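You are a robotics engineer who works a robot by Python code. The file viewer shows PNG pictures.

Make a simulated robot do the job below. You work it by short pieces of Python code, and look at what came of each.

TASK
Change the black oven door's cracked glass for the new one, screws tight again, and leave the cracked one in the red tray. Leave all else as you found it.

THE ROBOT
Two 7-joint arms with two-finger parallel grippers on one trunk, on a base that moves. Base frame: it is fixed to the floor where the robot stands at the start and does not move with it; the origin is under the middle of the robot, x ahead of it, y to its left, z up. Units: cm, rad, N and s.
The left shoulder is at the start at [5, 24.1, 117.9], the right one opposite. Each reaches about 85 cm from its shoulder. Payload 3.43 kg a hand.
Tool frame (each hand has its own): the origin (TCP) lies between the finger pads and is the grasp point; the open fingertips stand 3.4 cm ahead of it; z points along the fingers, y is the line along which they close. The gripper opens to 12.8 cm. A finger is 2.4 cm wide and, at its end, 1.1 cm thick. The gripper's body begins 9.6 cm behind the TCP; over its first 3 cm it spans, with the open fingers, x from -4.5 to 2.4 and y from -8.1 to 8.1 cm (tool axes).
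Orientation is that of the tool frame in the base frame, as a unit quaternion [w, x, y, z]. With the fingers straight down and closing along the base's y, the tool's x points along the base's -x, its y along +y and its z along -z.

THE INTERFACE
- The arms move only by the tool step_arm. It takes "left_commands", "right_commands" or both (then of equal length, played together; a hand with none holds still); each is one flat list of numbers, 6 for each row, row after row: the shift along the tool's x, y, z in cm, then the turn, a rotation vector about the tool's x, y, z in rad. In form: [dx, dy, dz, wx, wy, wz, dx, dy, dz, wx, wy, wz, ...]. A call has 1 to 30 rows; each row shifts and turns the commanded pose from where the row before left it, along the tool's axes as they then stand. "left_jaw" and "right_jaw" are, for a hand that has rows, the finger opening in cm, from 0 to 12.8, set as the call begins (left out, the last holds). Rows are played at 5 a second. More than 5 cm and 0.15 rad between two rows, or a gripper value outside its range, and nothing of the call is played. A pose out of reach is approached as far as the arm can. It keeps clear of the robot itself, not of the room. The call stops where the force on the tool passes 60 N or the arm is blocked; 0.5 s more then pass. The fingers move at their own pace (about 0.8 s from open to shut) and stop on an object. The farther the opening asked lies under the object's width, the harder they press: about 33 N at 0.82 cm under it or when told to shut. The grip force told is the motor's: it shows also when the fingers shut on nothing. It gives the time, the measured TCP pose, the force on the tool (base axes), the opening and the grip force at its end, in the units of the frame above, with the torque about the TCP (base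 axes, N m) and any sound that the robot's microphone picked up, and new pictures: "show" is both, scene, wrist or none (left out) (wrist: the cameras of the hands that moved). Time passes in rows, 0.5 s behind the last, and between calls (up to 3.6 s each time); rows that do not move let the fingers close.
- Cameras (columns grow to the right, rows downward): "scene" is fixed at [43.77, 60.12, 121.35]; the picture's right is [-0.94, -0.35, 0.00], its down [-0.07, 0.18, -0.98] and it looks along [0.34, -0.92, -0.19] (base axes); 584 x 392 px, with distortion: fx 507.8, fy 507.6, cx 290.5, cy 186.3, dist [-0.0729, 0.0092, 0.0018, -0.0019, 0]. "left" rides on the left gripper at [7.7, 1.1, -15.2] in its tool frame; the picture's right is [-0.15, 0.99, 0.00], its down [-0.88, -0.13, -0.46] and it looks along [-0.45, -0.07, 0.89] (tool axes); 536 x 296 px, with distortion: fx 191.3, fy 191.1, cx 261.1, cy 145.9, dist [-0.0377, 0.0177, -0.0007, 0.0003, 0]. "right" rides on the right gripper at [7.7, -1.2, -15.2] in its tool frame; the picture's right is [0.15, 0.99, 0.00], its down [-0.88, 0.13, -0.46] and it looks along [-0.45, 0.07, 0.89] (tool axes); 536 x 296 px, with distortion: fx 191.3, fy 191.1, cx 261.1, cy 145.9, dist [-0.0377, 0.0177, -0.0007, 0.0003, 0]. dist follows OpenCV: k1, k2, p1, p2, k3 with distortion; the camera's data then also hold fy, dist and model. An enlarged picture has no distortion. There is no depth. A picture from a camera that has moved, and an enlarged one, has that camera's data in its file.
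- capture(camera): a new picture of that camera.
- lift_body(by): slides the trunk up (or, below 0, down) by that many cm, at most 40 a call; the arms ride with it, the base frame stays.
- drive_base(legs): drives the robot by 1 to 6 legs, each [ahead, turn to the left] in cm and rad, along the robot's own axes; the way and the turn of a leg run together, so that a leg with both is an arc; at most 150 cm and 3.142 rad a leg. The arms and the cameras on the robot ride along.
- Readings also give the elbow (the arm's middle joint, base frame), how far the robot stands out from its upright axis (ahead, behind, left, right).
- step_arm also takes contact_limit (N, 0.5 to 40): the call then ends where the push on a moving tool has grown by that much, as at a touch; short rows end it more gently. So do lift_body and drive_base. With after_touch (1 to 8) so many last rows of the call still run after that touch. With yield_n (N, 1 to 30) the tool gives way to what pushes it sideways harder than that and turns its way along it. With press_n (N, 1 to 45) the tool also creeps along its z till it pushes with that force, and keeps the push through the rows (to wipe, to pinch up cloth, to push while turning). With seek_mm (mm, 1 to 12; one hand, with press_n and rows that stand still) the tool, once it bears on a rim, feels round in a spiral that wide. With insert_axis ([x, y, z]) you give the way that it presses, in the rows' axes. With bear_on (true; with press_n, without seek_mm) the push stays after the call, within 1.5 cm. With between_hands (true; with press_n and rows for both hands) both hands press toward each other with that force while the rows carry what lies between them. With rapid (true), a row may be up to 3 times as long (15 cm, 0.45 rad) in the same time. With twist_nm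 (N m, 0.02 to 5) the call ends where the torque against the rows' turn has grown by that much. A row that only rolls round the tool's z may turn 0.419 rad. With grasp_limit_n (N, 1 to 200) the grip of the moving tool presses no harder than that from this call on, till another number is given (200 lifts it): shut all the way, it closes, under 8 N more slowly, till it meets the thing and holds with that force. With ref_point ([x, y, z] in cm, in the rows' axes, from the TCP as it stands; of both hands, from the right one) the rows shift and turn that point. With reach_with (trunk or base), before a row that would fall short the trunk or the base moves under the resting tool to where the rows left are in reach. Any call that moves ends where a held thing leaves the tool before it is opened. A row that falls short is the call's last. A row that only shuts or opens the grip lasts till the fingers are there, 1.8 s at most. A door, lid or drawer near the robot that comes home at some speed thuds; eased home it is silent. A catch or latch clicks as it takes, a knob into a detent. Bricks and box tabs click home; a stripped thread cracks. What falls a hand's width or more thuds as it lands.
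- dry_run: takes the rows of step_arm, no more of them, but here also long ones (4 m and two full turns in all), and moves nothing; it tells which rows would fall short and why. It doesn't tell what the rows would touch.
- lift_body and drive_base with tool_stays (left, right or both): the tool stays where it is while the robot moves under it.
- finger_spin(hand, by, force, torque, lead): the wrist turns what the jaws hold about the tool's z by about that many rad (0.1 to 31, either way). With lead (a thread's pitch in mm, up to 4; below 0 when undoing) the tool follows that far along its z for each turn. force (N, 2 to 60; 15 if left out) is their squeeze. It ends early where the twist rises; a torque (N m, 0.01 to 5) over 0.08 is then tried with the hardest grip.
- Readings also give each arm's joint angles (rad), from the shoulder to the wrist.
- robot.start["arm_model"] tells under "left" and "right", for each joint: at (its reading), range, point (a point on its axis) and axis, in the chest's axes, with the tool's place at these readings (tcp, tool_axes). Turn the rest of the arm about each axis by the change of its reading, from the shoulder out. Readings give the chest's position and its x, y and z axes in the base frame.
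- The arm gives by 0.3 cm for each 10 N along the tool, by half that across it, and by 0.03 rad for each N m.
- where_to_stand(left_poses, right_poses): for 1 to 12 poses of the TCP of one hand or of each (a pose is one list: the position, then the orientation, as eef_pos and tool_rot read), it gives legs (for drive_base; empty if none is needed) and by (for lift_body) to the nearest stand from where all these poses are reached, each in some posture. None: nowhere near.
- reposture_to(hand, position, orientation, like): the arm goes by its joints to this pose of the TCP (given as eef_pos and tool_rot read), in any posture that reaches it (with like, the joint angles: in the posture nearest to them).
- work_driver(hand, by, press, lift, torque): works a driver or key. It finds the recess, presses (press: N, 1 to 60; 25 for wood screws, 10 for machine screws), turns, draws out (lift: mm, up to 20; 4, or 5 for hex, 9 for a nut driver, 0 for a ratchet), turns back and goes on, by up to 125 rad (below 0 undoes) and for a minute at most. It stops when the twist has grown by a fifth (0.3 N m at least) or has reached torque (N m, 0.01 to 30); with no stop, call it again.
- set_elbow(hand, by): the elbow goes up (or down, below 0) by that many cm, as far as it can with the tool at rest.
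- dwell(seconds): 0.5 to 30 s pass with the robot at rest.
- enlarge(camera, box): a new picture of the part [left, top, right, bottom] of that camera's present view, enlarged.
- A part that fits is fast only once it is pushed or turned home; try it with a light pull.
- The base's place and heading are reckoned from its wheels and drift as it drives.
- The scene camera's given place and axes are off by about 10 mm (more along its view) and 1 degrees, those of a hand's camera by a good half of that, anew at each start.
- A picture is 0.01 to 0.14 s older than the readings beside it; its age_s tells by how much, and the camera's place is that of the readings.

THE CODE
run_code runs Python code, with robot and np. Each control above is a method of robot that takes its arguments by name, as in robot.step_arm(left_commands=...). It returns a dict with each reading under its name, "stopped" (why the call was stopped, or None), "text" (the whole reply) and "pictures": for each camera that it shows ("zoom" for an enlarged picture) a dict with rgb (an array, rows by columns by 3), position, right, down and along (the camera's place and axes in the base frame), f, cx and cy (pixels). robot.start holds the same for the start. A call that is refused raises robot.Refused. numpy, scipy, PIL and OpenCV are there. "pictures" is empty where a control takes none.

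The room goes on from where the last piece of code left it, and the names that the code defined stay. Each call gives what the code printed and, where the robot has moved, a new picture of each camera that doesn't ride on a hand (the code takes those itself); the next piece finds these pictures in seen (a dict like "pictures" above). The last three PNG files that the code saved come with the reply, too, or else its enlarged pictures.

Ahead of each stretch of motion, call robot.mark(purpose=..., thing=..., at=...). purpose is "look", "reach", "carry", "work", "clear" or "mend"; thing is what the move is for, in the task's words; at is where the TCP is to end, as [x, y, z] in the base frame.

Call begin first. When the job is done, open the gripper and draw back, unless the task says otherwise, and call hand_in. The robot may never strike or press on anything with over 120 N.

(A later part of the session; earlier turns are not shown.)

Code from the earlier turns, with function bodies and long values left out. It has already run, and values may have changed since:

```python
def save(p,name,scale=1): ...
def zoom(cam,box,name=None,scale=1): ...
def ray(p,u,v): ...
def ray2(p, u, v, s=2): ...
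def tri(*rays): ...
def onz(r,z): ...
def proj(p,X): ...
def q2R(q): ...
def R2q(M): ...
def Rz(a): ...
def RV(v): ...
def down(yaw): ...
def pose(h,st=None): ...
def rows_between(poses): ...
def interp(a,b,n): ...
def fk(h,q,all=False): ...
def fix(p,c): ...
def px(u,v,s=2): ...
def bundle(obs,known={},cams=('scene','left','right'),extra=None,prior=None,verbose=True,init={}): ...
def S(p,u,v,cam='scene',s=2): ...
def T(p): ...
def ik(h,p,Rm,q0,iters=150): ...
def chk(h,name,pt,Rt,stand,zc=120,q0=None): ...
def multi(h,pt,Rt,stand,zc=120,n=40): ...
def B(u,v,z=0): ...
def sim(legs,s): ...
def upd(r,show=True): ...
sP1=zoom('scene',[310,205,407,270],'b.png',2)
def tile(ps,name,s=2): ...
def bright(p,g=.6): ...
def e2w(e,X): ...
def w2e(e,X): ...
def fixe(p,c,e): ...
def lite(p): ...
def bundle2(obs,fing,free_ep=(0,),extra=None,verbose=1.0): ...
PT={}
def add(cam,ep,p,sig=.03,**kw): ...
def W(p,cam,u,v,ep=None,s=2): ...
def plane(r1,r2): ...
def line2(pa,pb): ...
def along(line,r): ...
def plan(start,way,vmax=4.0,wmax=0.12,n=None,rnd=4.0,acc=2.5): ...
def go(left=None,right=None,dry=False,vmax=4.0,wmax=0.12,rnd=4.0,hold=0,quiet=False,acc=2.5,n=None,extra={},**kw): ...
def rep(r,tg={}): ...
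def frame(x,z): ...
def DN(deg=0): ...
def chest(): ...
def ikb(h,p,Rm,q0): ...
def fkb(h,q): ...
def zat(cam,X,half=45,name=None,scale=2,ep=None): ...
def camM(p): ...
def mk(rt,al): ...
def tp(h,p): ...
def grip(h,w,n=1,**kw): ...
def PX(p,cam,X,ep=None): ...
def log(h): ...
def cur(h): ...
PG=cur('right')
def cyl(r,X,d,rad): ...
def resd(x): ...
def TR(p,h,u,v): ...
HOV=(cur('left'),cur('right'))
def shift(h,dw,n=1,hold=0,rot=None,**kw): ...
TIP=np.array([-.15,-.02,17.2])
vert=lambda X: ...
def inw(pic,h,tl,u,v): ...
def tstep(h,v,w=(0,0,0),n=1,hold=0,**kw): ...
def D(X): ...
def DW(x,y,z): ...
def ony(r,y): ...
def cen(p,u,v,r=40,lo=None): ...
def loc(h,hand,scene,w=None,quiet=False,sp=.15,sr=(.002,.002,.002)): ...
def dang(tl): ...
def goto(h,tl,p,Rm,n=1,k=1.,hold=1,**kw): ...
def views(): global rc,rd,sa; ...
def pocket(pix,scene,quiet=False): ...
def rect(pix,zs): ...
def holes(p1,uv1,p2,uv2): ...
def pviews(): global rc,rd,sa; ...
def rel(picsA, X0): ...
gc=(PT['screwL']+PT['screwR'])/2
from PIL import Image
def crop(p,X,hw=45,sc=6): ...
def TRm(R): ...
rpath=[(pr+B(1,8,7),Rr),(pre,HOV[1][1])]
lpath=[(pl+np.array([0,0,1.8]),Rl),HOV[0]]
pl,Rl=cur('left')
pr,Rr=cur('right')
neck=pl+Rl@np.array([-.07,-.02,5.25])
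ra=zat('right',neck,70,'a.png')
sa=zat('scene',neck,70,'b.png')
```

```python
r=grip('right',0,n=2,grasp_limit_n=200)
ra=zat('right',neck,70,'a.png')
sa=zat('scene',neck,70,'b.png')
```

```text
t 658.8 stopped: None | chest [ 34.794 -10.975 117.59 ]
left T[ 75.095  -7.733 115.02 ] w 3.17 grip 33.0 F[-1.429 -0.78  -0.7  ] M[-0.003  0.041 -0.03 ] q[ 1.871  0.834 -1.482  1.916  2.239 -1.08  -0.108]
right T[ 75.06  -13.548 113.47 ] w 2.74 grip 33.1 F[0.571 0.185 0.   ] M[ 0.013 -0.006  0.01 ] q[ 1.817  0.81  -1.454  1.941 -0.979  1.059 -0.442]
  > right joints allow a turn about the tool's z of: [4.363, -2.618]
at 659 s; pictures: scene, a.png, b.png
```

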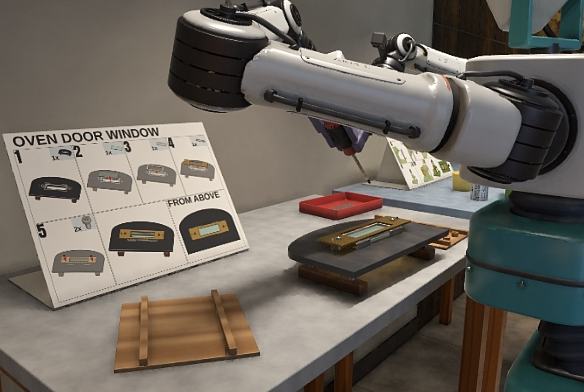

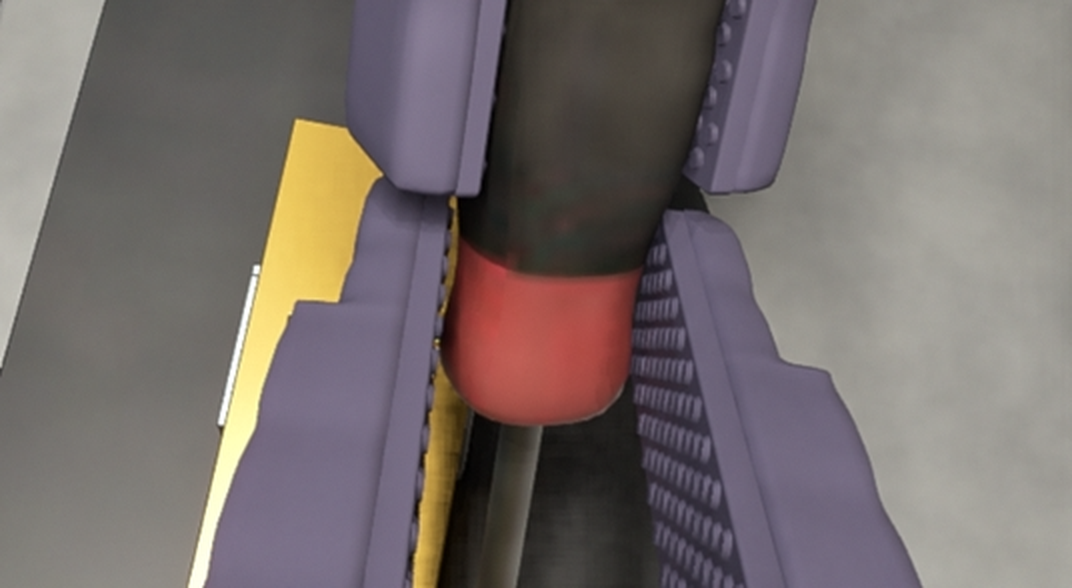

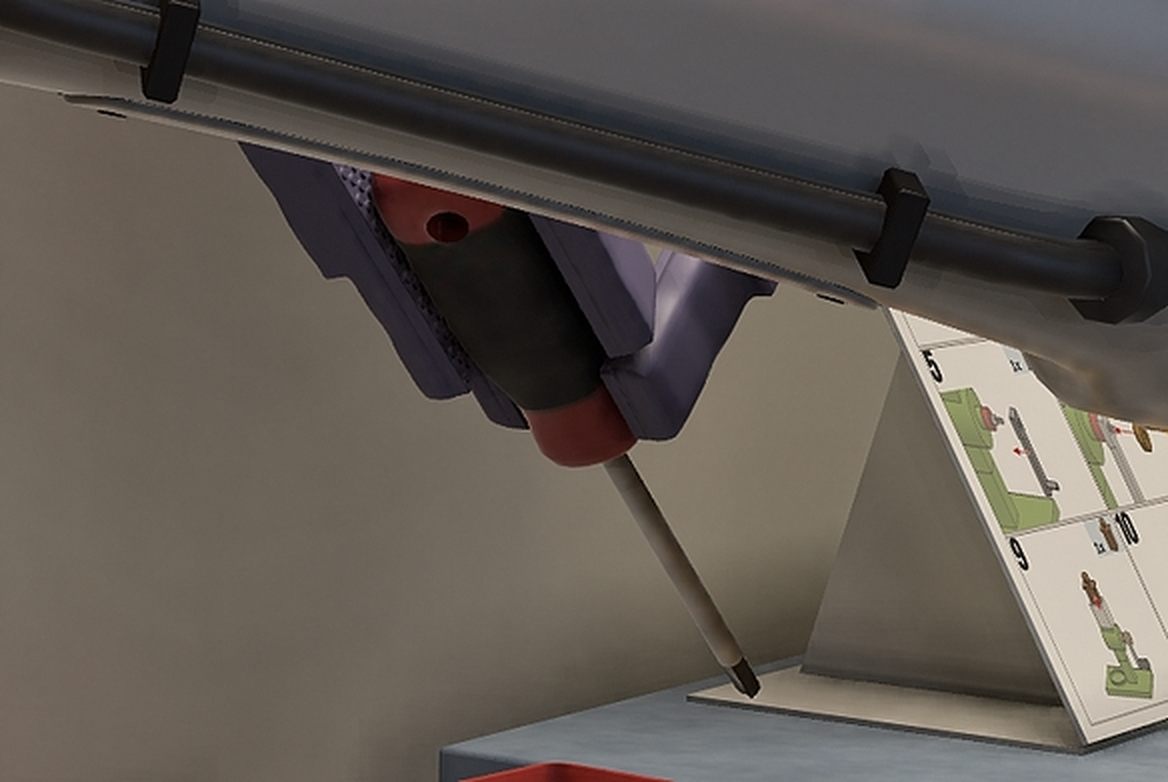

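```python
pl,Rl=cur('left'); pr,Rr=cur('right')
HO2=((pl.copy(),Rl.copy()),(pr.copy(),Rr.copy()))
tip_r=Rr.T@(pl+Rl@np.array(TIP)-pr); butt_r=Rr.T@(pl+Rl@np.array([0,0,-3.3])-pr)
print('tip,butt in right tool',tip_r,butt_r)
print('if put at PG: tip',T(PG[0]+PG[1]@tip_r),'butt',T(PG[0]+PG[1]@butt_r))
robot.mark(purpose="clear",thing="screwdriver",at=[float(x) for x in pl-9*Rl[:,2]])
r=grip('left',5.5,n=1)
r=tstep('left',(0,0,-9.0),n=3)
ra=zat('right',neck,90,'a.png')
sa=zat('scene',neck,70,'b.png')
pr,Rr=cur('right')
hov=PG[0]+np.array([0,0,2.0])
rpath=[(PG[0]+B(-6,0,14),PG[1]),(PG[0]+np.array([0,0,6.]),PG[1]),(hov,PG[1])]
go(right=rpath,dry=True)
```

```text
tip,butt in right tool [-11.947  -0.069   2.751] [ 8.552 -0.083  3.011]
if put at PG: tip [102.297 -35.438  88.583] butt [102.909 -14.974  89.646]
t 659.6 stopped: None | chest [ 34.798 -10.985 117.59 ]
left T[ 75.136  -7.762 115.18 ] w 5.49 grip 0.1 F[-0.167 -1.106 -0.4  ] M[-0.013 -0.057  0.02 ] q[ 1.873  0.833 -1.48   1.915  2.241 -1.082 -0.108]
right T[ 75.016 -13.573 113.42 ] w 2.74 grip 32.9 F[ 0.021 -1.36  -0.2  ] M[-0.022 -0.028  0.   ] q[ 1.817  0.81  -1.454  1.941 -0.979  1.061 -0.443]
  > left joints allow a turn about the tool's z of: [3.142, -3.491]
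t 660.7 stopped: None | chest [ 34.798 -10.985 117.59 ]
left T[ 75.182  -1.206 121.39 ] w 5.49 grip 0.1 F[ 0.005  0.632 -0.1  ] M[0.006 0.013 0.   ] q[ 1.936  0.934 -1.37   1.801  2.363 -1.321 -0.175]
right T[ 75.038 -13.576 113.45 ] w 2.74 grip 32.7 F[-1.075  0.071  0.4  ] M[-0.019 -0.006  0.01 ] q[ 1.817  0.81  -1.454  1.941 -0.979  1.061 -0.442]
  > left joints allow a turn about the tool's z of: [2.967, -3.491]
12 rows: every row is in reach
at 661 s; pictures: scene, a.png, b.png
```

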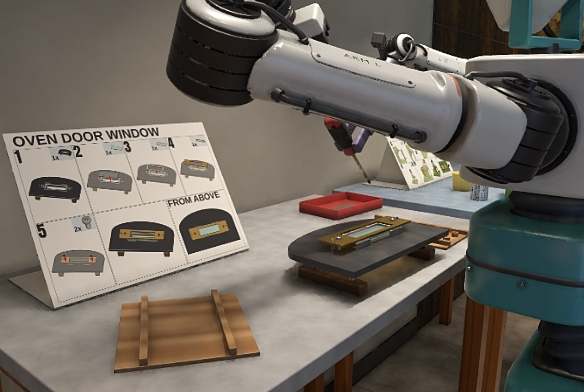

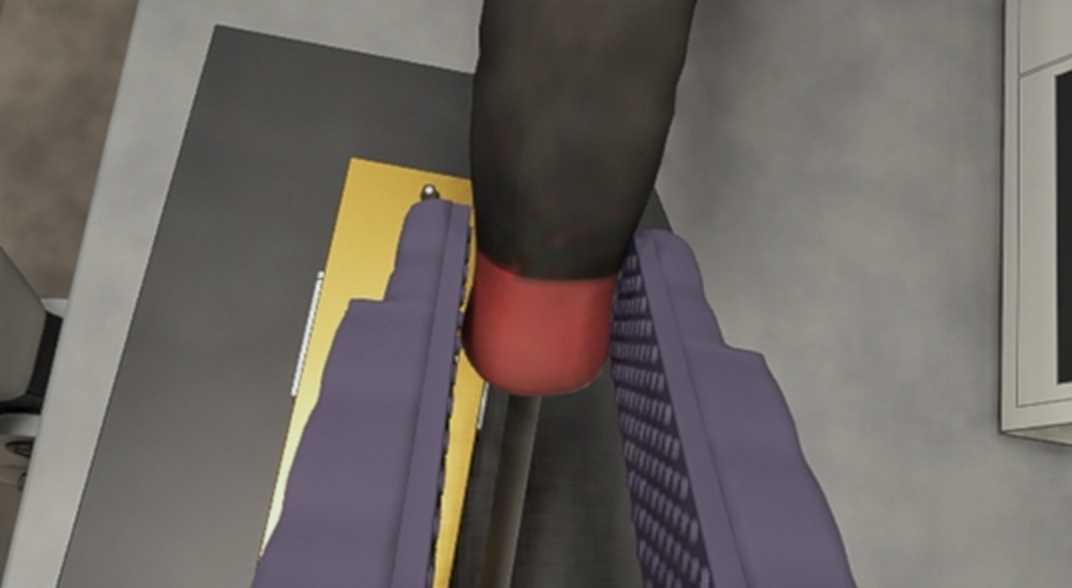

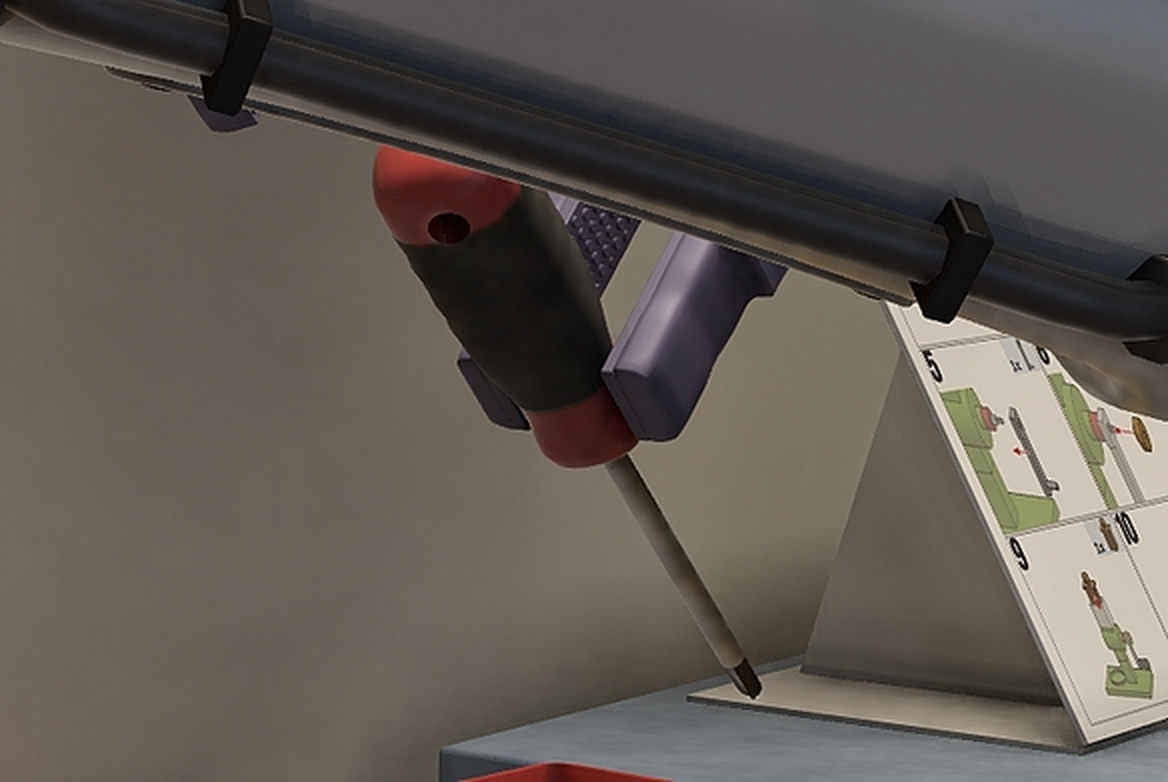

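```python
pl,Rl=cur('left')
lpath=[(B(68,14,121),Rl)]
go(left=lpath,right=rpath,dry=True)
robot.mark(purpose="carry",thing="screwdriver",at=[float(x) for x in PG[0]])
r=go(left=lpath,right=rpath,hold=1)
pr,Rr=cur('right')
ra=robot.capture(camera='right')
ra=zat('right',PG[0]+np.array([0,0,-3.]),150,'a.png')
sa=zat('scene',PG[0]+np.array([0,0,-2.]),60,'b.png')
```

```text
12 rows: every row is in reach
t 663.6 stopped: None | chest [ 34.735 -10.921 117.9  ]
left T[ 68.047  13.572 121.13 ] w 5.49 grip 0.0 F[-0.159 -0.157  0.   ] M[ 0.003 -0.01   0.01 ] q[ 1.909  1.388 -1.272  1.899  2.503 -1.611 -0.368] err [ 0.047 -0.428  0.13 ] [0.048 0.036 0.013] deg
right T[102.313 -23.672  94.03 ] w 2.74 grip 33.3 F[-0.29  -0.725 -0.1  ] M[ 0.007  0.044 -0.02 ] q[ 1.623  0.141 -1.775  0.651 -1.419  1.3   -1.037] err [ 0.11   0.012 -0.036] [ 0.01  -0.133  0.076] deg
  > left joints allow a turn about the tool's z of: [2.618, -3.316]
  > right joints allow a turn about the tool's z of: [4.014, -1.92]
at 664 s; pictures: scene, a.png, b.png
```

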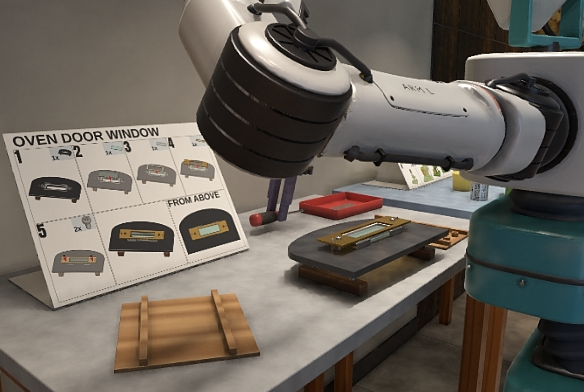

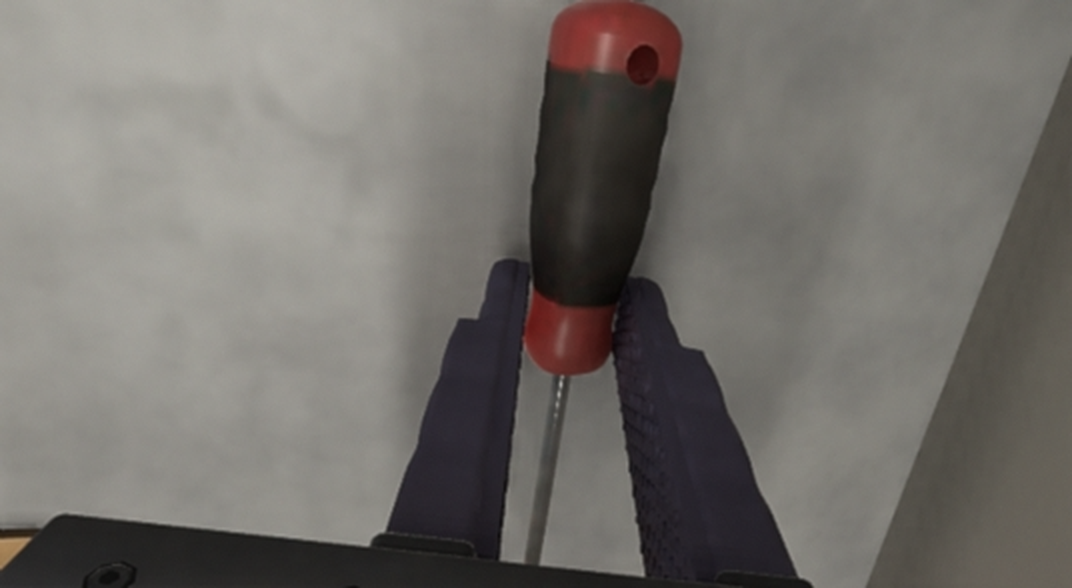

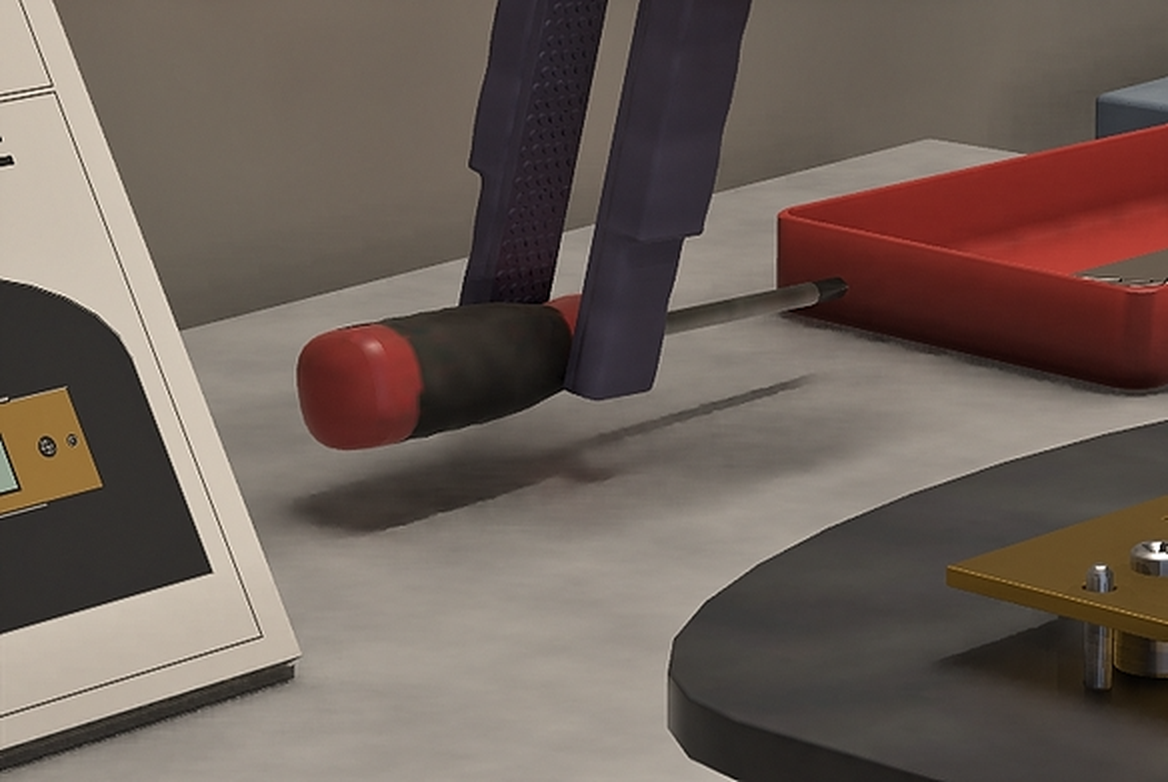

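```python
r=shift('right',np.array([0,0,-2.5]),n=8,contact_limit=3.0)
sa=zat('scene',PG[0]+np.array([0,0,-2.]),60,'b.png')
```

```text
t 665.8 stopped: stopped in row 8 (right hand): the force on the tool changed by as much as was asked; the commanded pose now lies on the row's line, as far along as the tool got | chest [ 34.725 -10.924 117.89 ]
left T[ 68.034  13.578 121.13 ] w 5.49 grip 0.1 F[0.002 0.316 0.   ] M[ 0.     0.032 -0.02 ] q[ 1.911  1.388 -1.272  1.899  2.503 -1.613 -0.368]
right T[102.056 -23.756  92.09 ] w 2.74 grip 33.3 F[ 0.214 -0.982  0.5  ] M[0.029 0.009 0.01 ] q[ 1.595  0.147 -1.78   0.663 -1.431  1.269 -1.028]
  > right joints allow a turn about the tool's z of: [4.014, -1.92]
  > stopped in row 8 (right hand): the force on the tool changed by as much as was asked; the commanded pose now lies on the row's line, as far along as the tool got
at 666 s; pictures: scene, b.png
```

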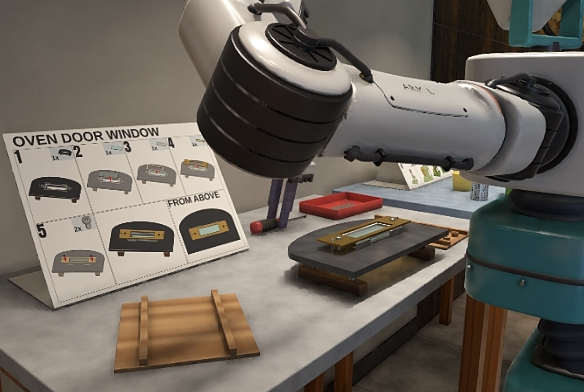

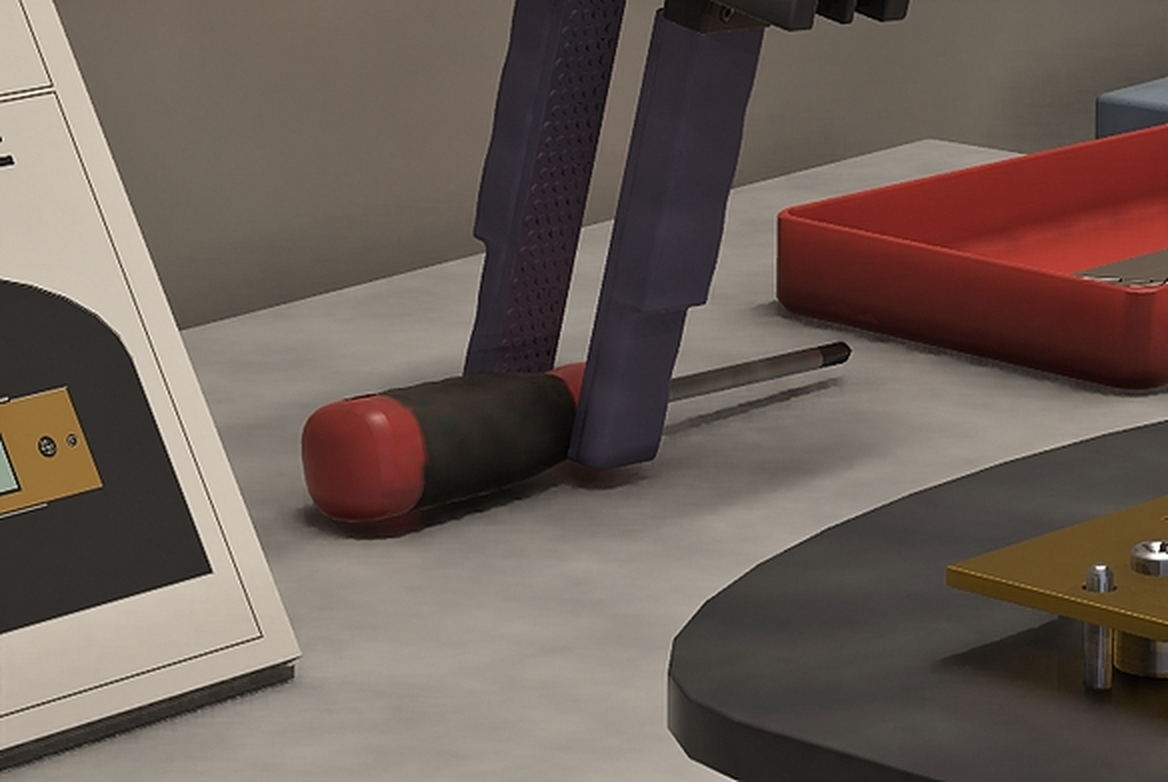

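```python
pr,Rr=cur('right')
fin=B(78,-28,114)
robot.mark(purpose="clear",thing="screwdriver",at=[float(x) for x in fin])
r=grip('right',5.0,n=1)
r=go(right=[(pr-6*Rr[:,2],Rr),(fin,DN(0))],rnd=3.0,hold=1)
sa=zat('scene',PG[0]+np.array([0,0,-2.]),60,'a.png')
c=robot.capture(camera='right')
pic=c['pictures']['right']
Image.fromarray(np.asarray(pic['rgb']).astype(np.uint8)).resize((1072,592),Image.BICUBIC).save('b.png')
sN=zoom('scene',[310,205,407,270],'c.png',2)
```

```text
t 666.5 stopped: None | chest [ 34.732 -10.911 117.9  ]
left T[ 68.047  13.572 121.13 ] w 5.49 grip 0.1 F[-0.509 -0.376 -0.3  ] M[-0.029 -0.009 -0.02 ] q[ 1.911  1.388 -1.272  1.899  2.503 -1.613 -0.368]
right T[102.053 -23.746  92.08 ] w 5.03 grip 0.2 F[ 0.19   0.062 -0.3  ] M[0.016 0.016 0.   ] q[ 1.595  0.148 -1.78   0.665 -1.431  1.269 -1.028]
  > right joints allow a turn about the tool's z of: [4.014, -1.92]
t 669.1 stopped: None | chest [ 34.605 -10.91  117.72 ]
left T[ 68.04   13.559 121.14 ] w 5.49 grip 0.0 F[ 0.19   0.062 -0.6  ] M[-0.01  -0.003  0.   ] q[ 1.913  1.386 -1.271  1.897  2.503 -1.614 -0.367]
right T[ 77.914 -27.993 114.01 ] w 5.03 grip 0.1 F[-0.347  0.098  0.9  ] M[ 0.038 -0.019  0.03 ] q[ 2.103  0.654 -1.639  1.682 -1.121  1.777 -0.515] err [-0.086  0.007  0.01 ] [-0.135 -0.185 -0.139] deg
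  > right joints allow a turn about the tool's z of: [3.84, -2.443]
at 669 s; pictures: scene, a.png, b.png, c.png
```

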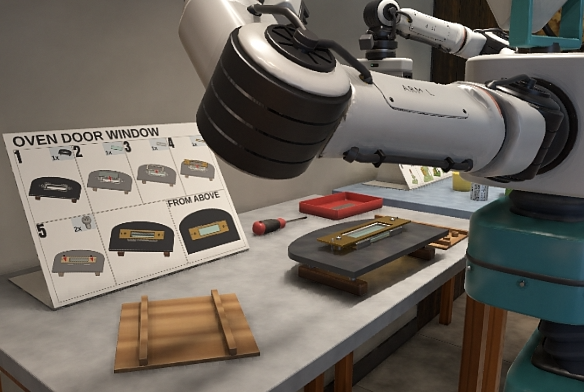

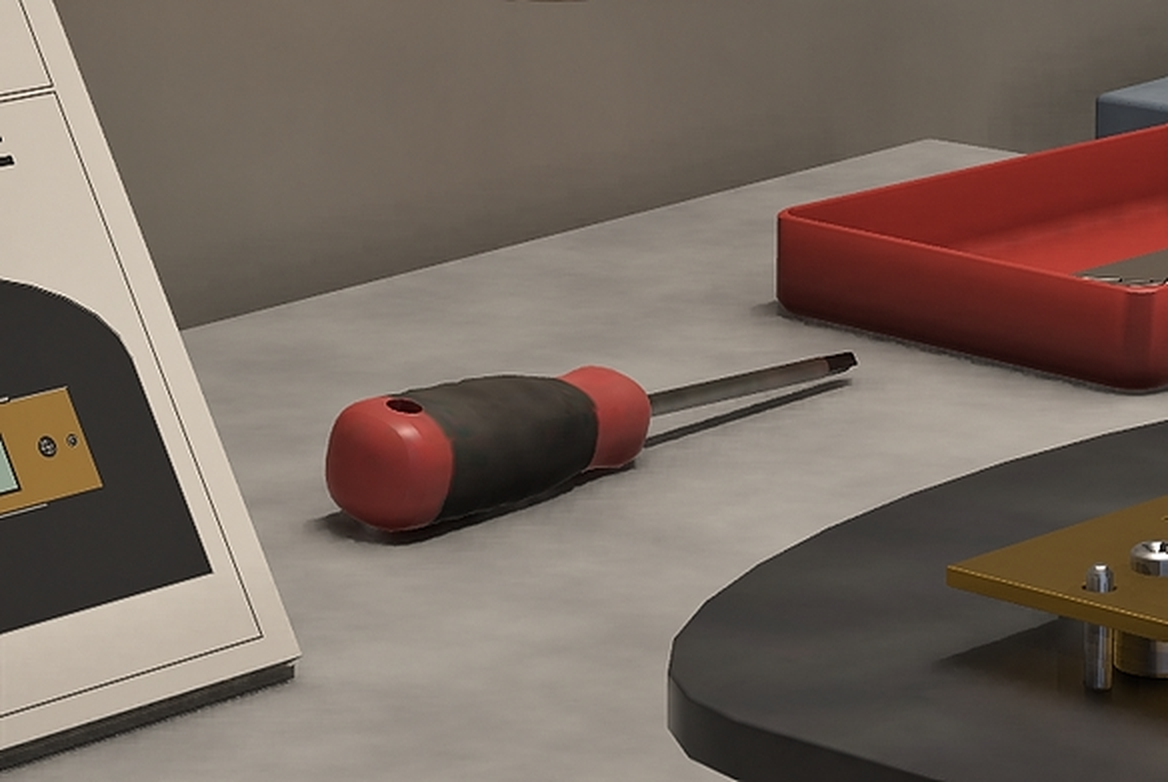

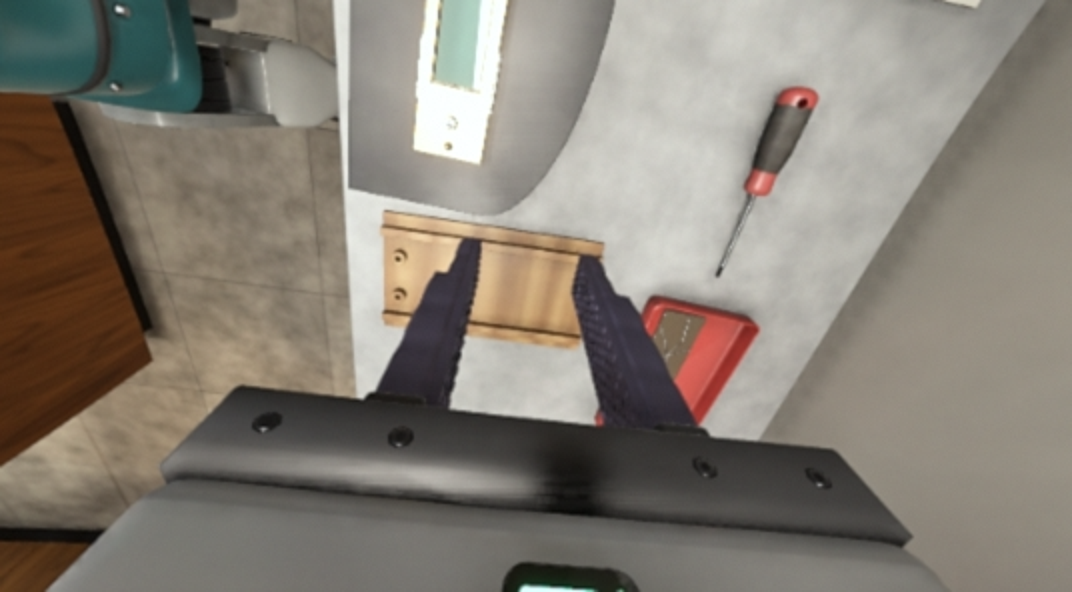

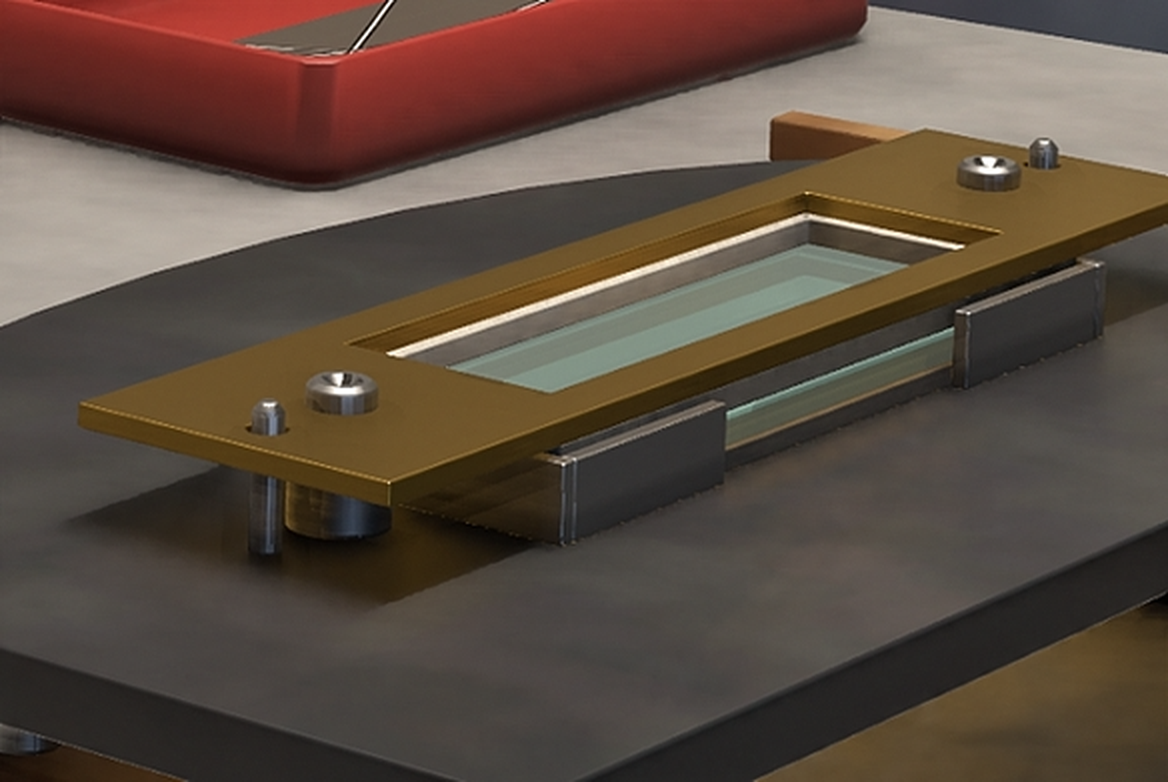

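```python
s0=np.asarray(robot.start['pictures']['scene']['rgb']).astype(np.uint8)
s1=np.asarray(robot.capture(camera='scene')['pictures']['scene']['rgb']).astype(np.uint8)
a=Image.fromarray(s0).crop((0,110,500,392)).resize((1000,564),Image.BICUBIC)
b=Image.fromarray(s1).crop((0,110,500,392)).resize((1000,564),Image.BICUBIC)
o=Image.new('RGB',(1000,1128)); o.paste(a,(0,0)); o.paste(b,(0,564)); o.save('a.png')
rg=zat('right',gc+B(0,-4,0),55,'b.png')
out=Image.new('RGB',(1080,720))
for i,X in enumerate((PT['screwL'],PT['screwR'])):
    for j,pp in enumerate((sP1,sN)):
        out.paste(crop(pp,X),(540*j,360*i))
out.save('c.png')
```

```text
at 669 s; pictures: a.png, b.png, c.png
```

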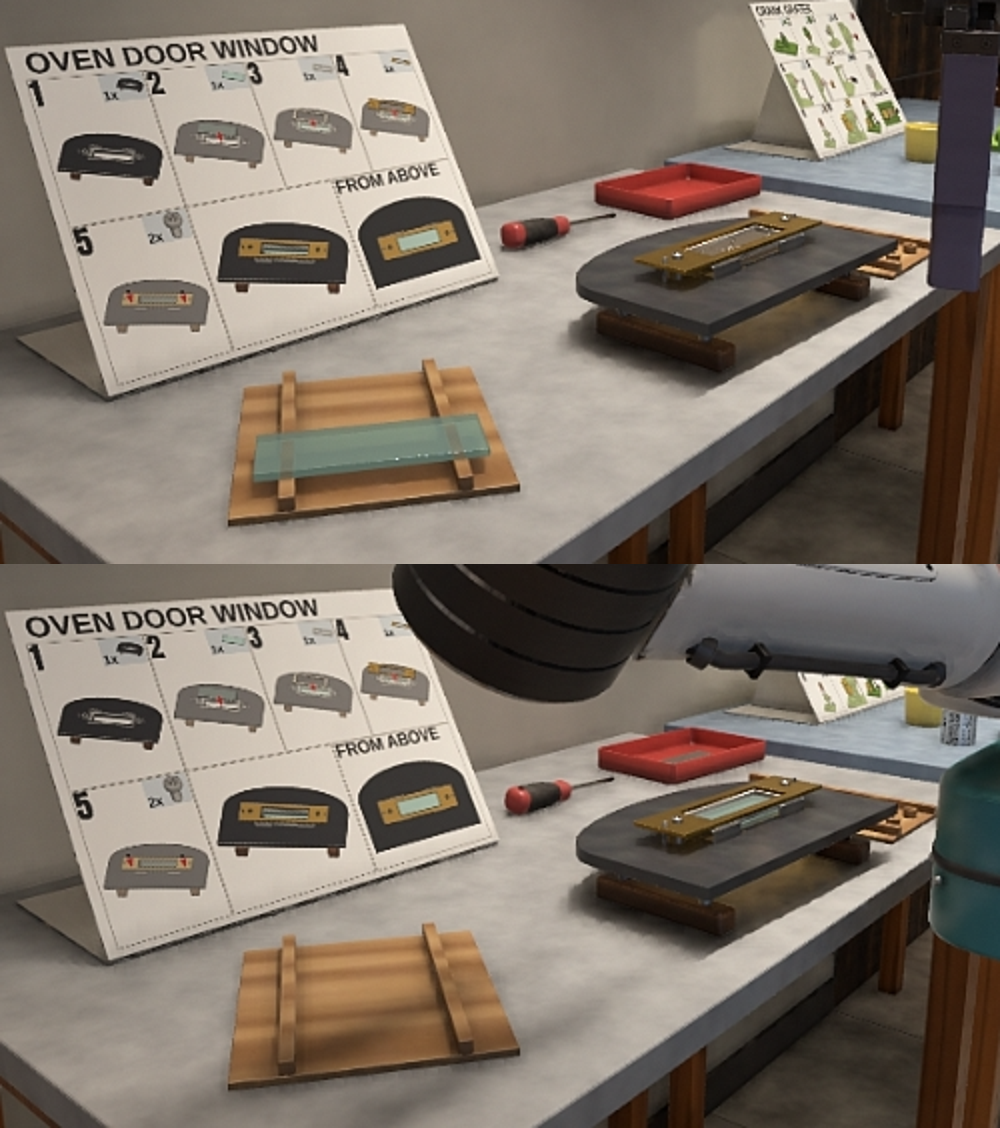

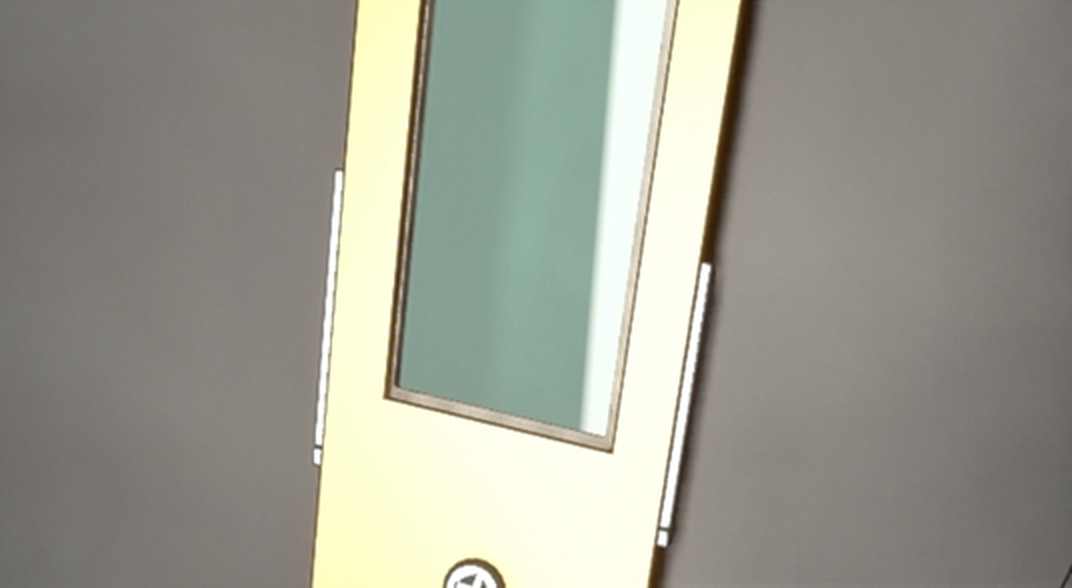

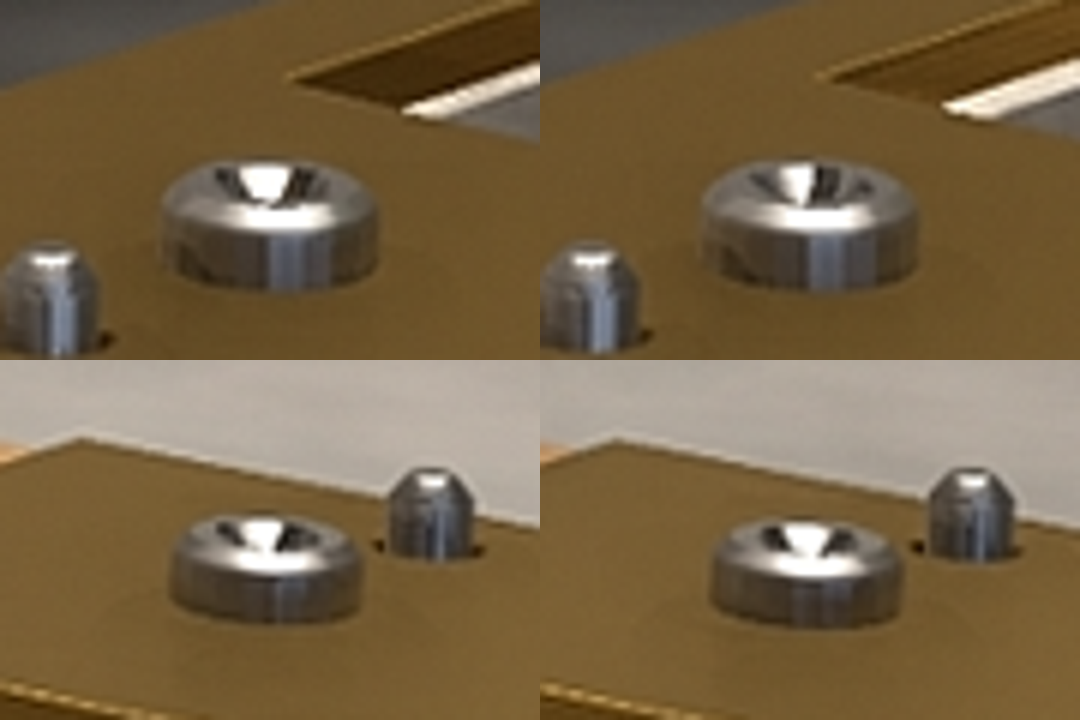

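```python
bt=B(102.5,-16.5,89.7)
rz=zat('right',bt,25,'a.png')
sz=zat('scene',bt,20,'b.png')
a=Image.fromarray(s0).crop((240,205,320,245)).resize((960,480),Image.LANCZOS)
b=Image.fromarray(s1).crop((240,205,320,245)).resize((960,480),Image.LANCZOS)
o=Image.new('RGB',(960,960)); o.paste(a,(0,0)); o.paste(b,(0,480)); o.save('c.png')
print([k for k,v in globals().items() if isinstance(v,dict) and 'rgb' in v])
```

```text
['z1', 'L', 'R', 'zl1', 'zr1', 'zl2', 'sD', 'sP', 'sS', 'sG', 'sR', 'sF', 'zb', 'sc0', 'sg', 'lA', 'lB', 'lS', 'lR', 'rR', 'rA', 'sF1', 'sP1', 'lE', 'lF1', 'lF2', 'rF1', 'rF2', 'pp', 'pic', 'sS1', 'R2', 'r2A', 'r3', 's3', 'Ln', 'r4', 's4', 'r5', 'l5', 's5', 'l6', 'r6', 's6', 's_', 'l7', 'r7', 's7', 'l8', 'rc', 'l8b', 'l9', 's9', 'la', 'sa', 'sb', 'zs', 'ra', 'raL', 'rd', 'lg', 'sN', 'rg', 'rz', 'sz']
at 669 s; pictures: a.png, b.png, c.png
```

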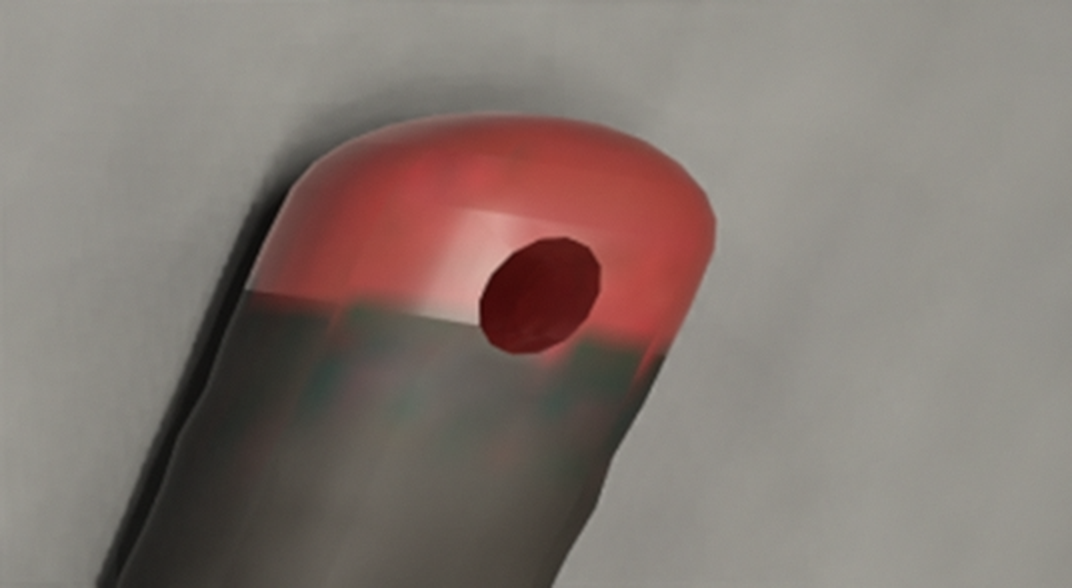

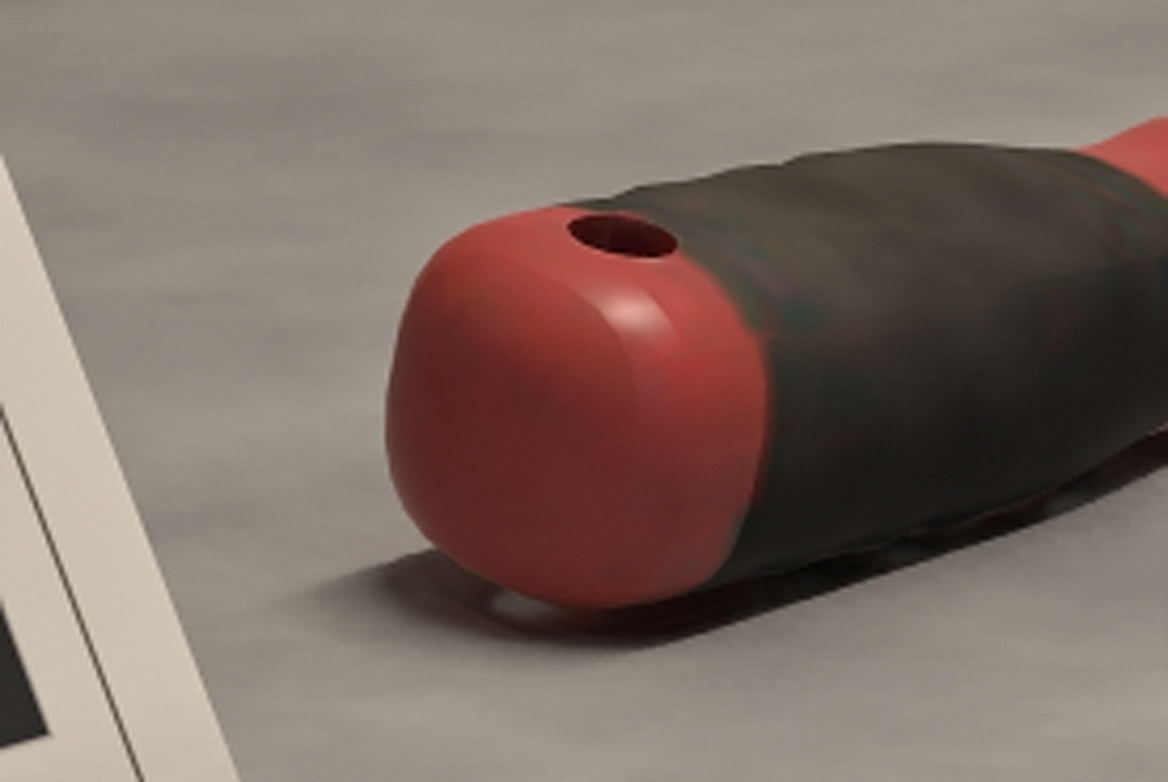

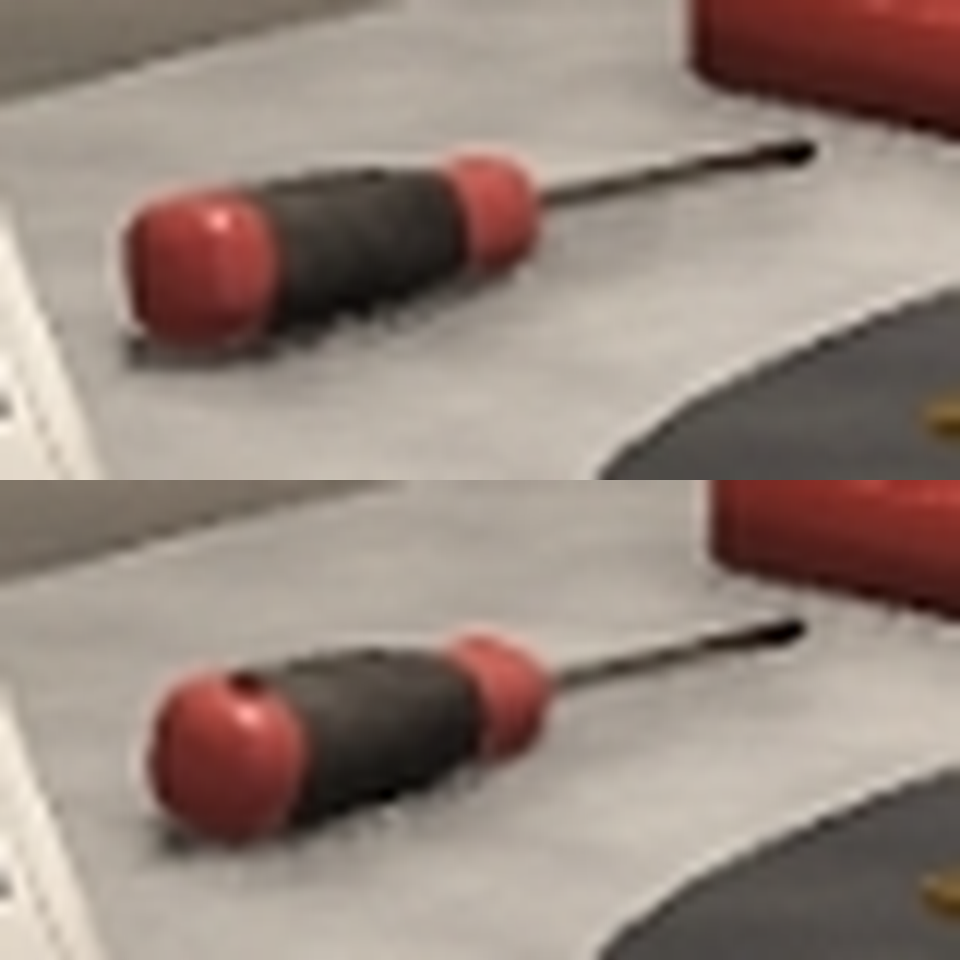

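```python
names=['sS','sS1','lS','rA','r2A','r3','s3','rR']
o=Image.new('RGB',(584*3,392*3),'white')
from PIL import ImageDraw
for i,n in enumerate(names):
    im=Image.fromarray(np.asarray(globals()[n]['rgb']).astype(np.uint8)); ImageDraw.Draw(im).text((5,5),n,fill=(255,255,0))
    o.paste(im,(584*(i%3),392*(i//3)))
o.save('a.png')
```

```text
at 669 s; pictures: a.png
```

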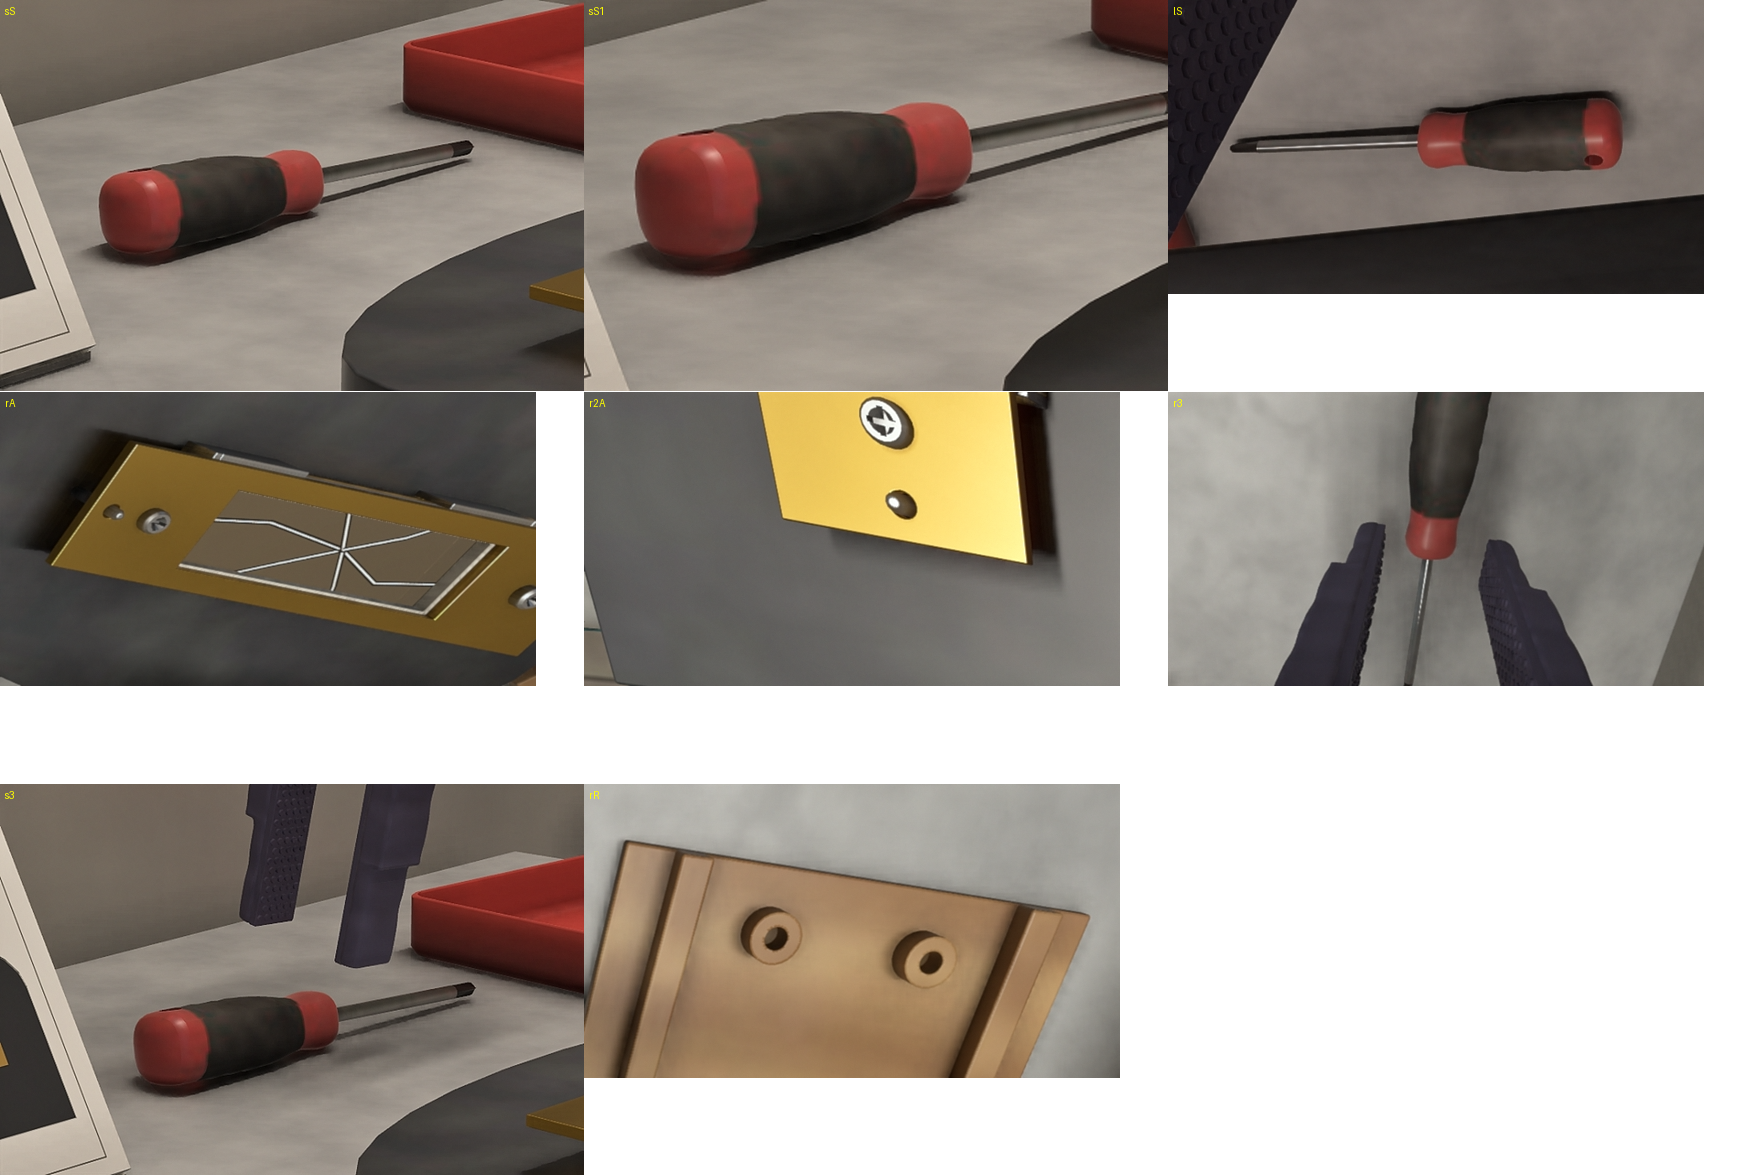

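Request:
hand_in()

```text
Handed in.
```

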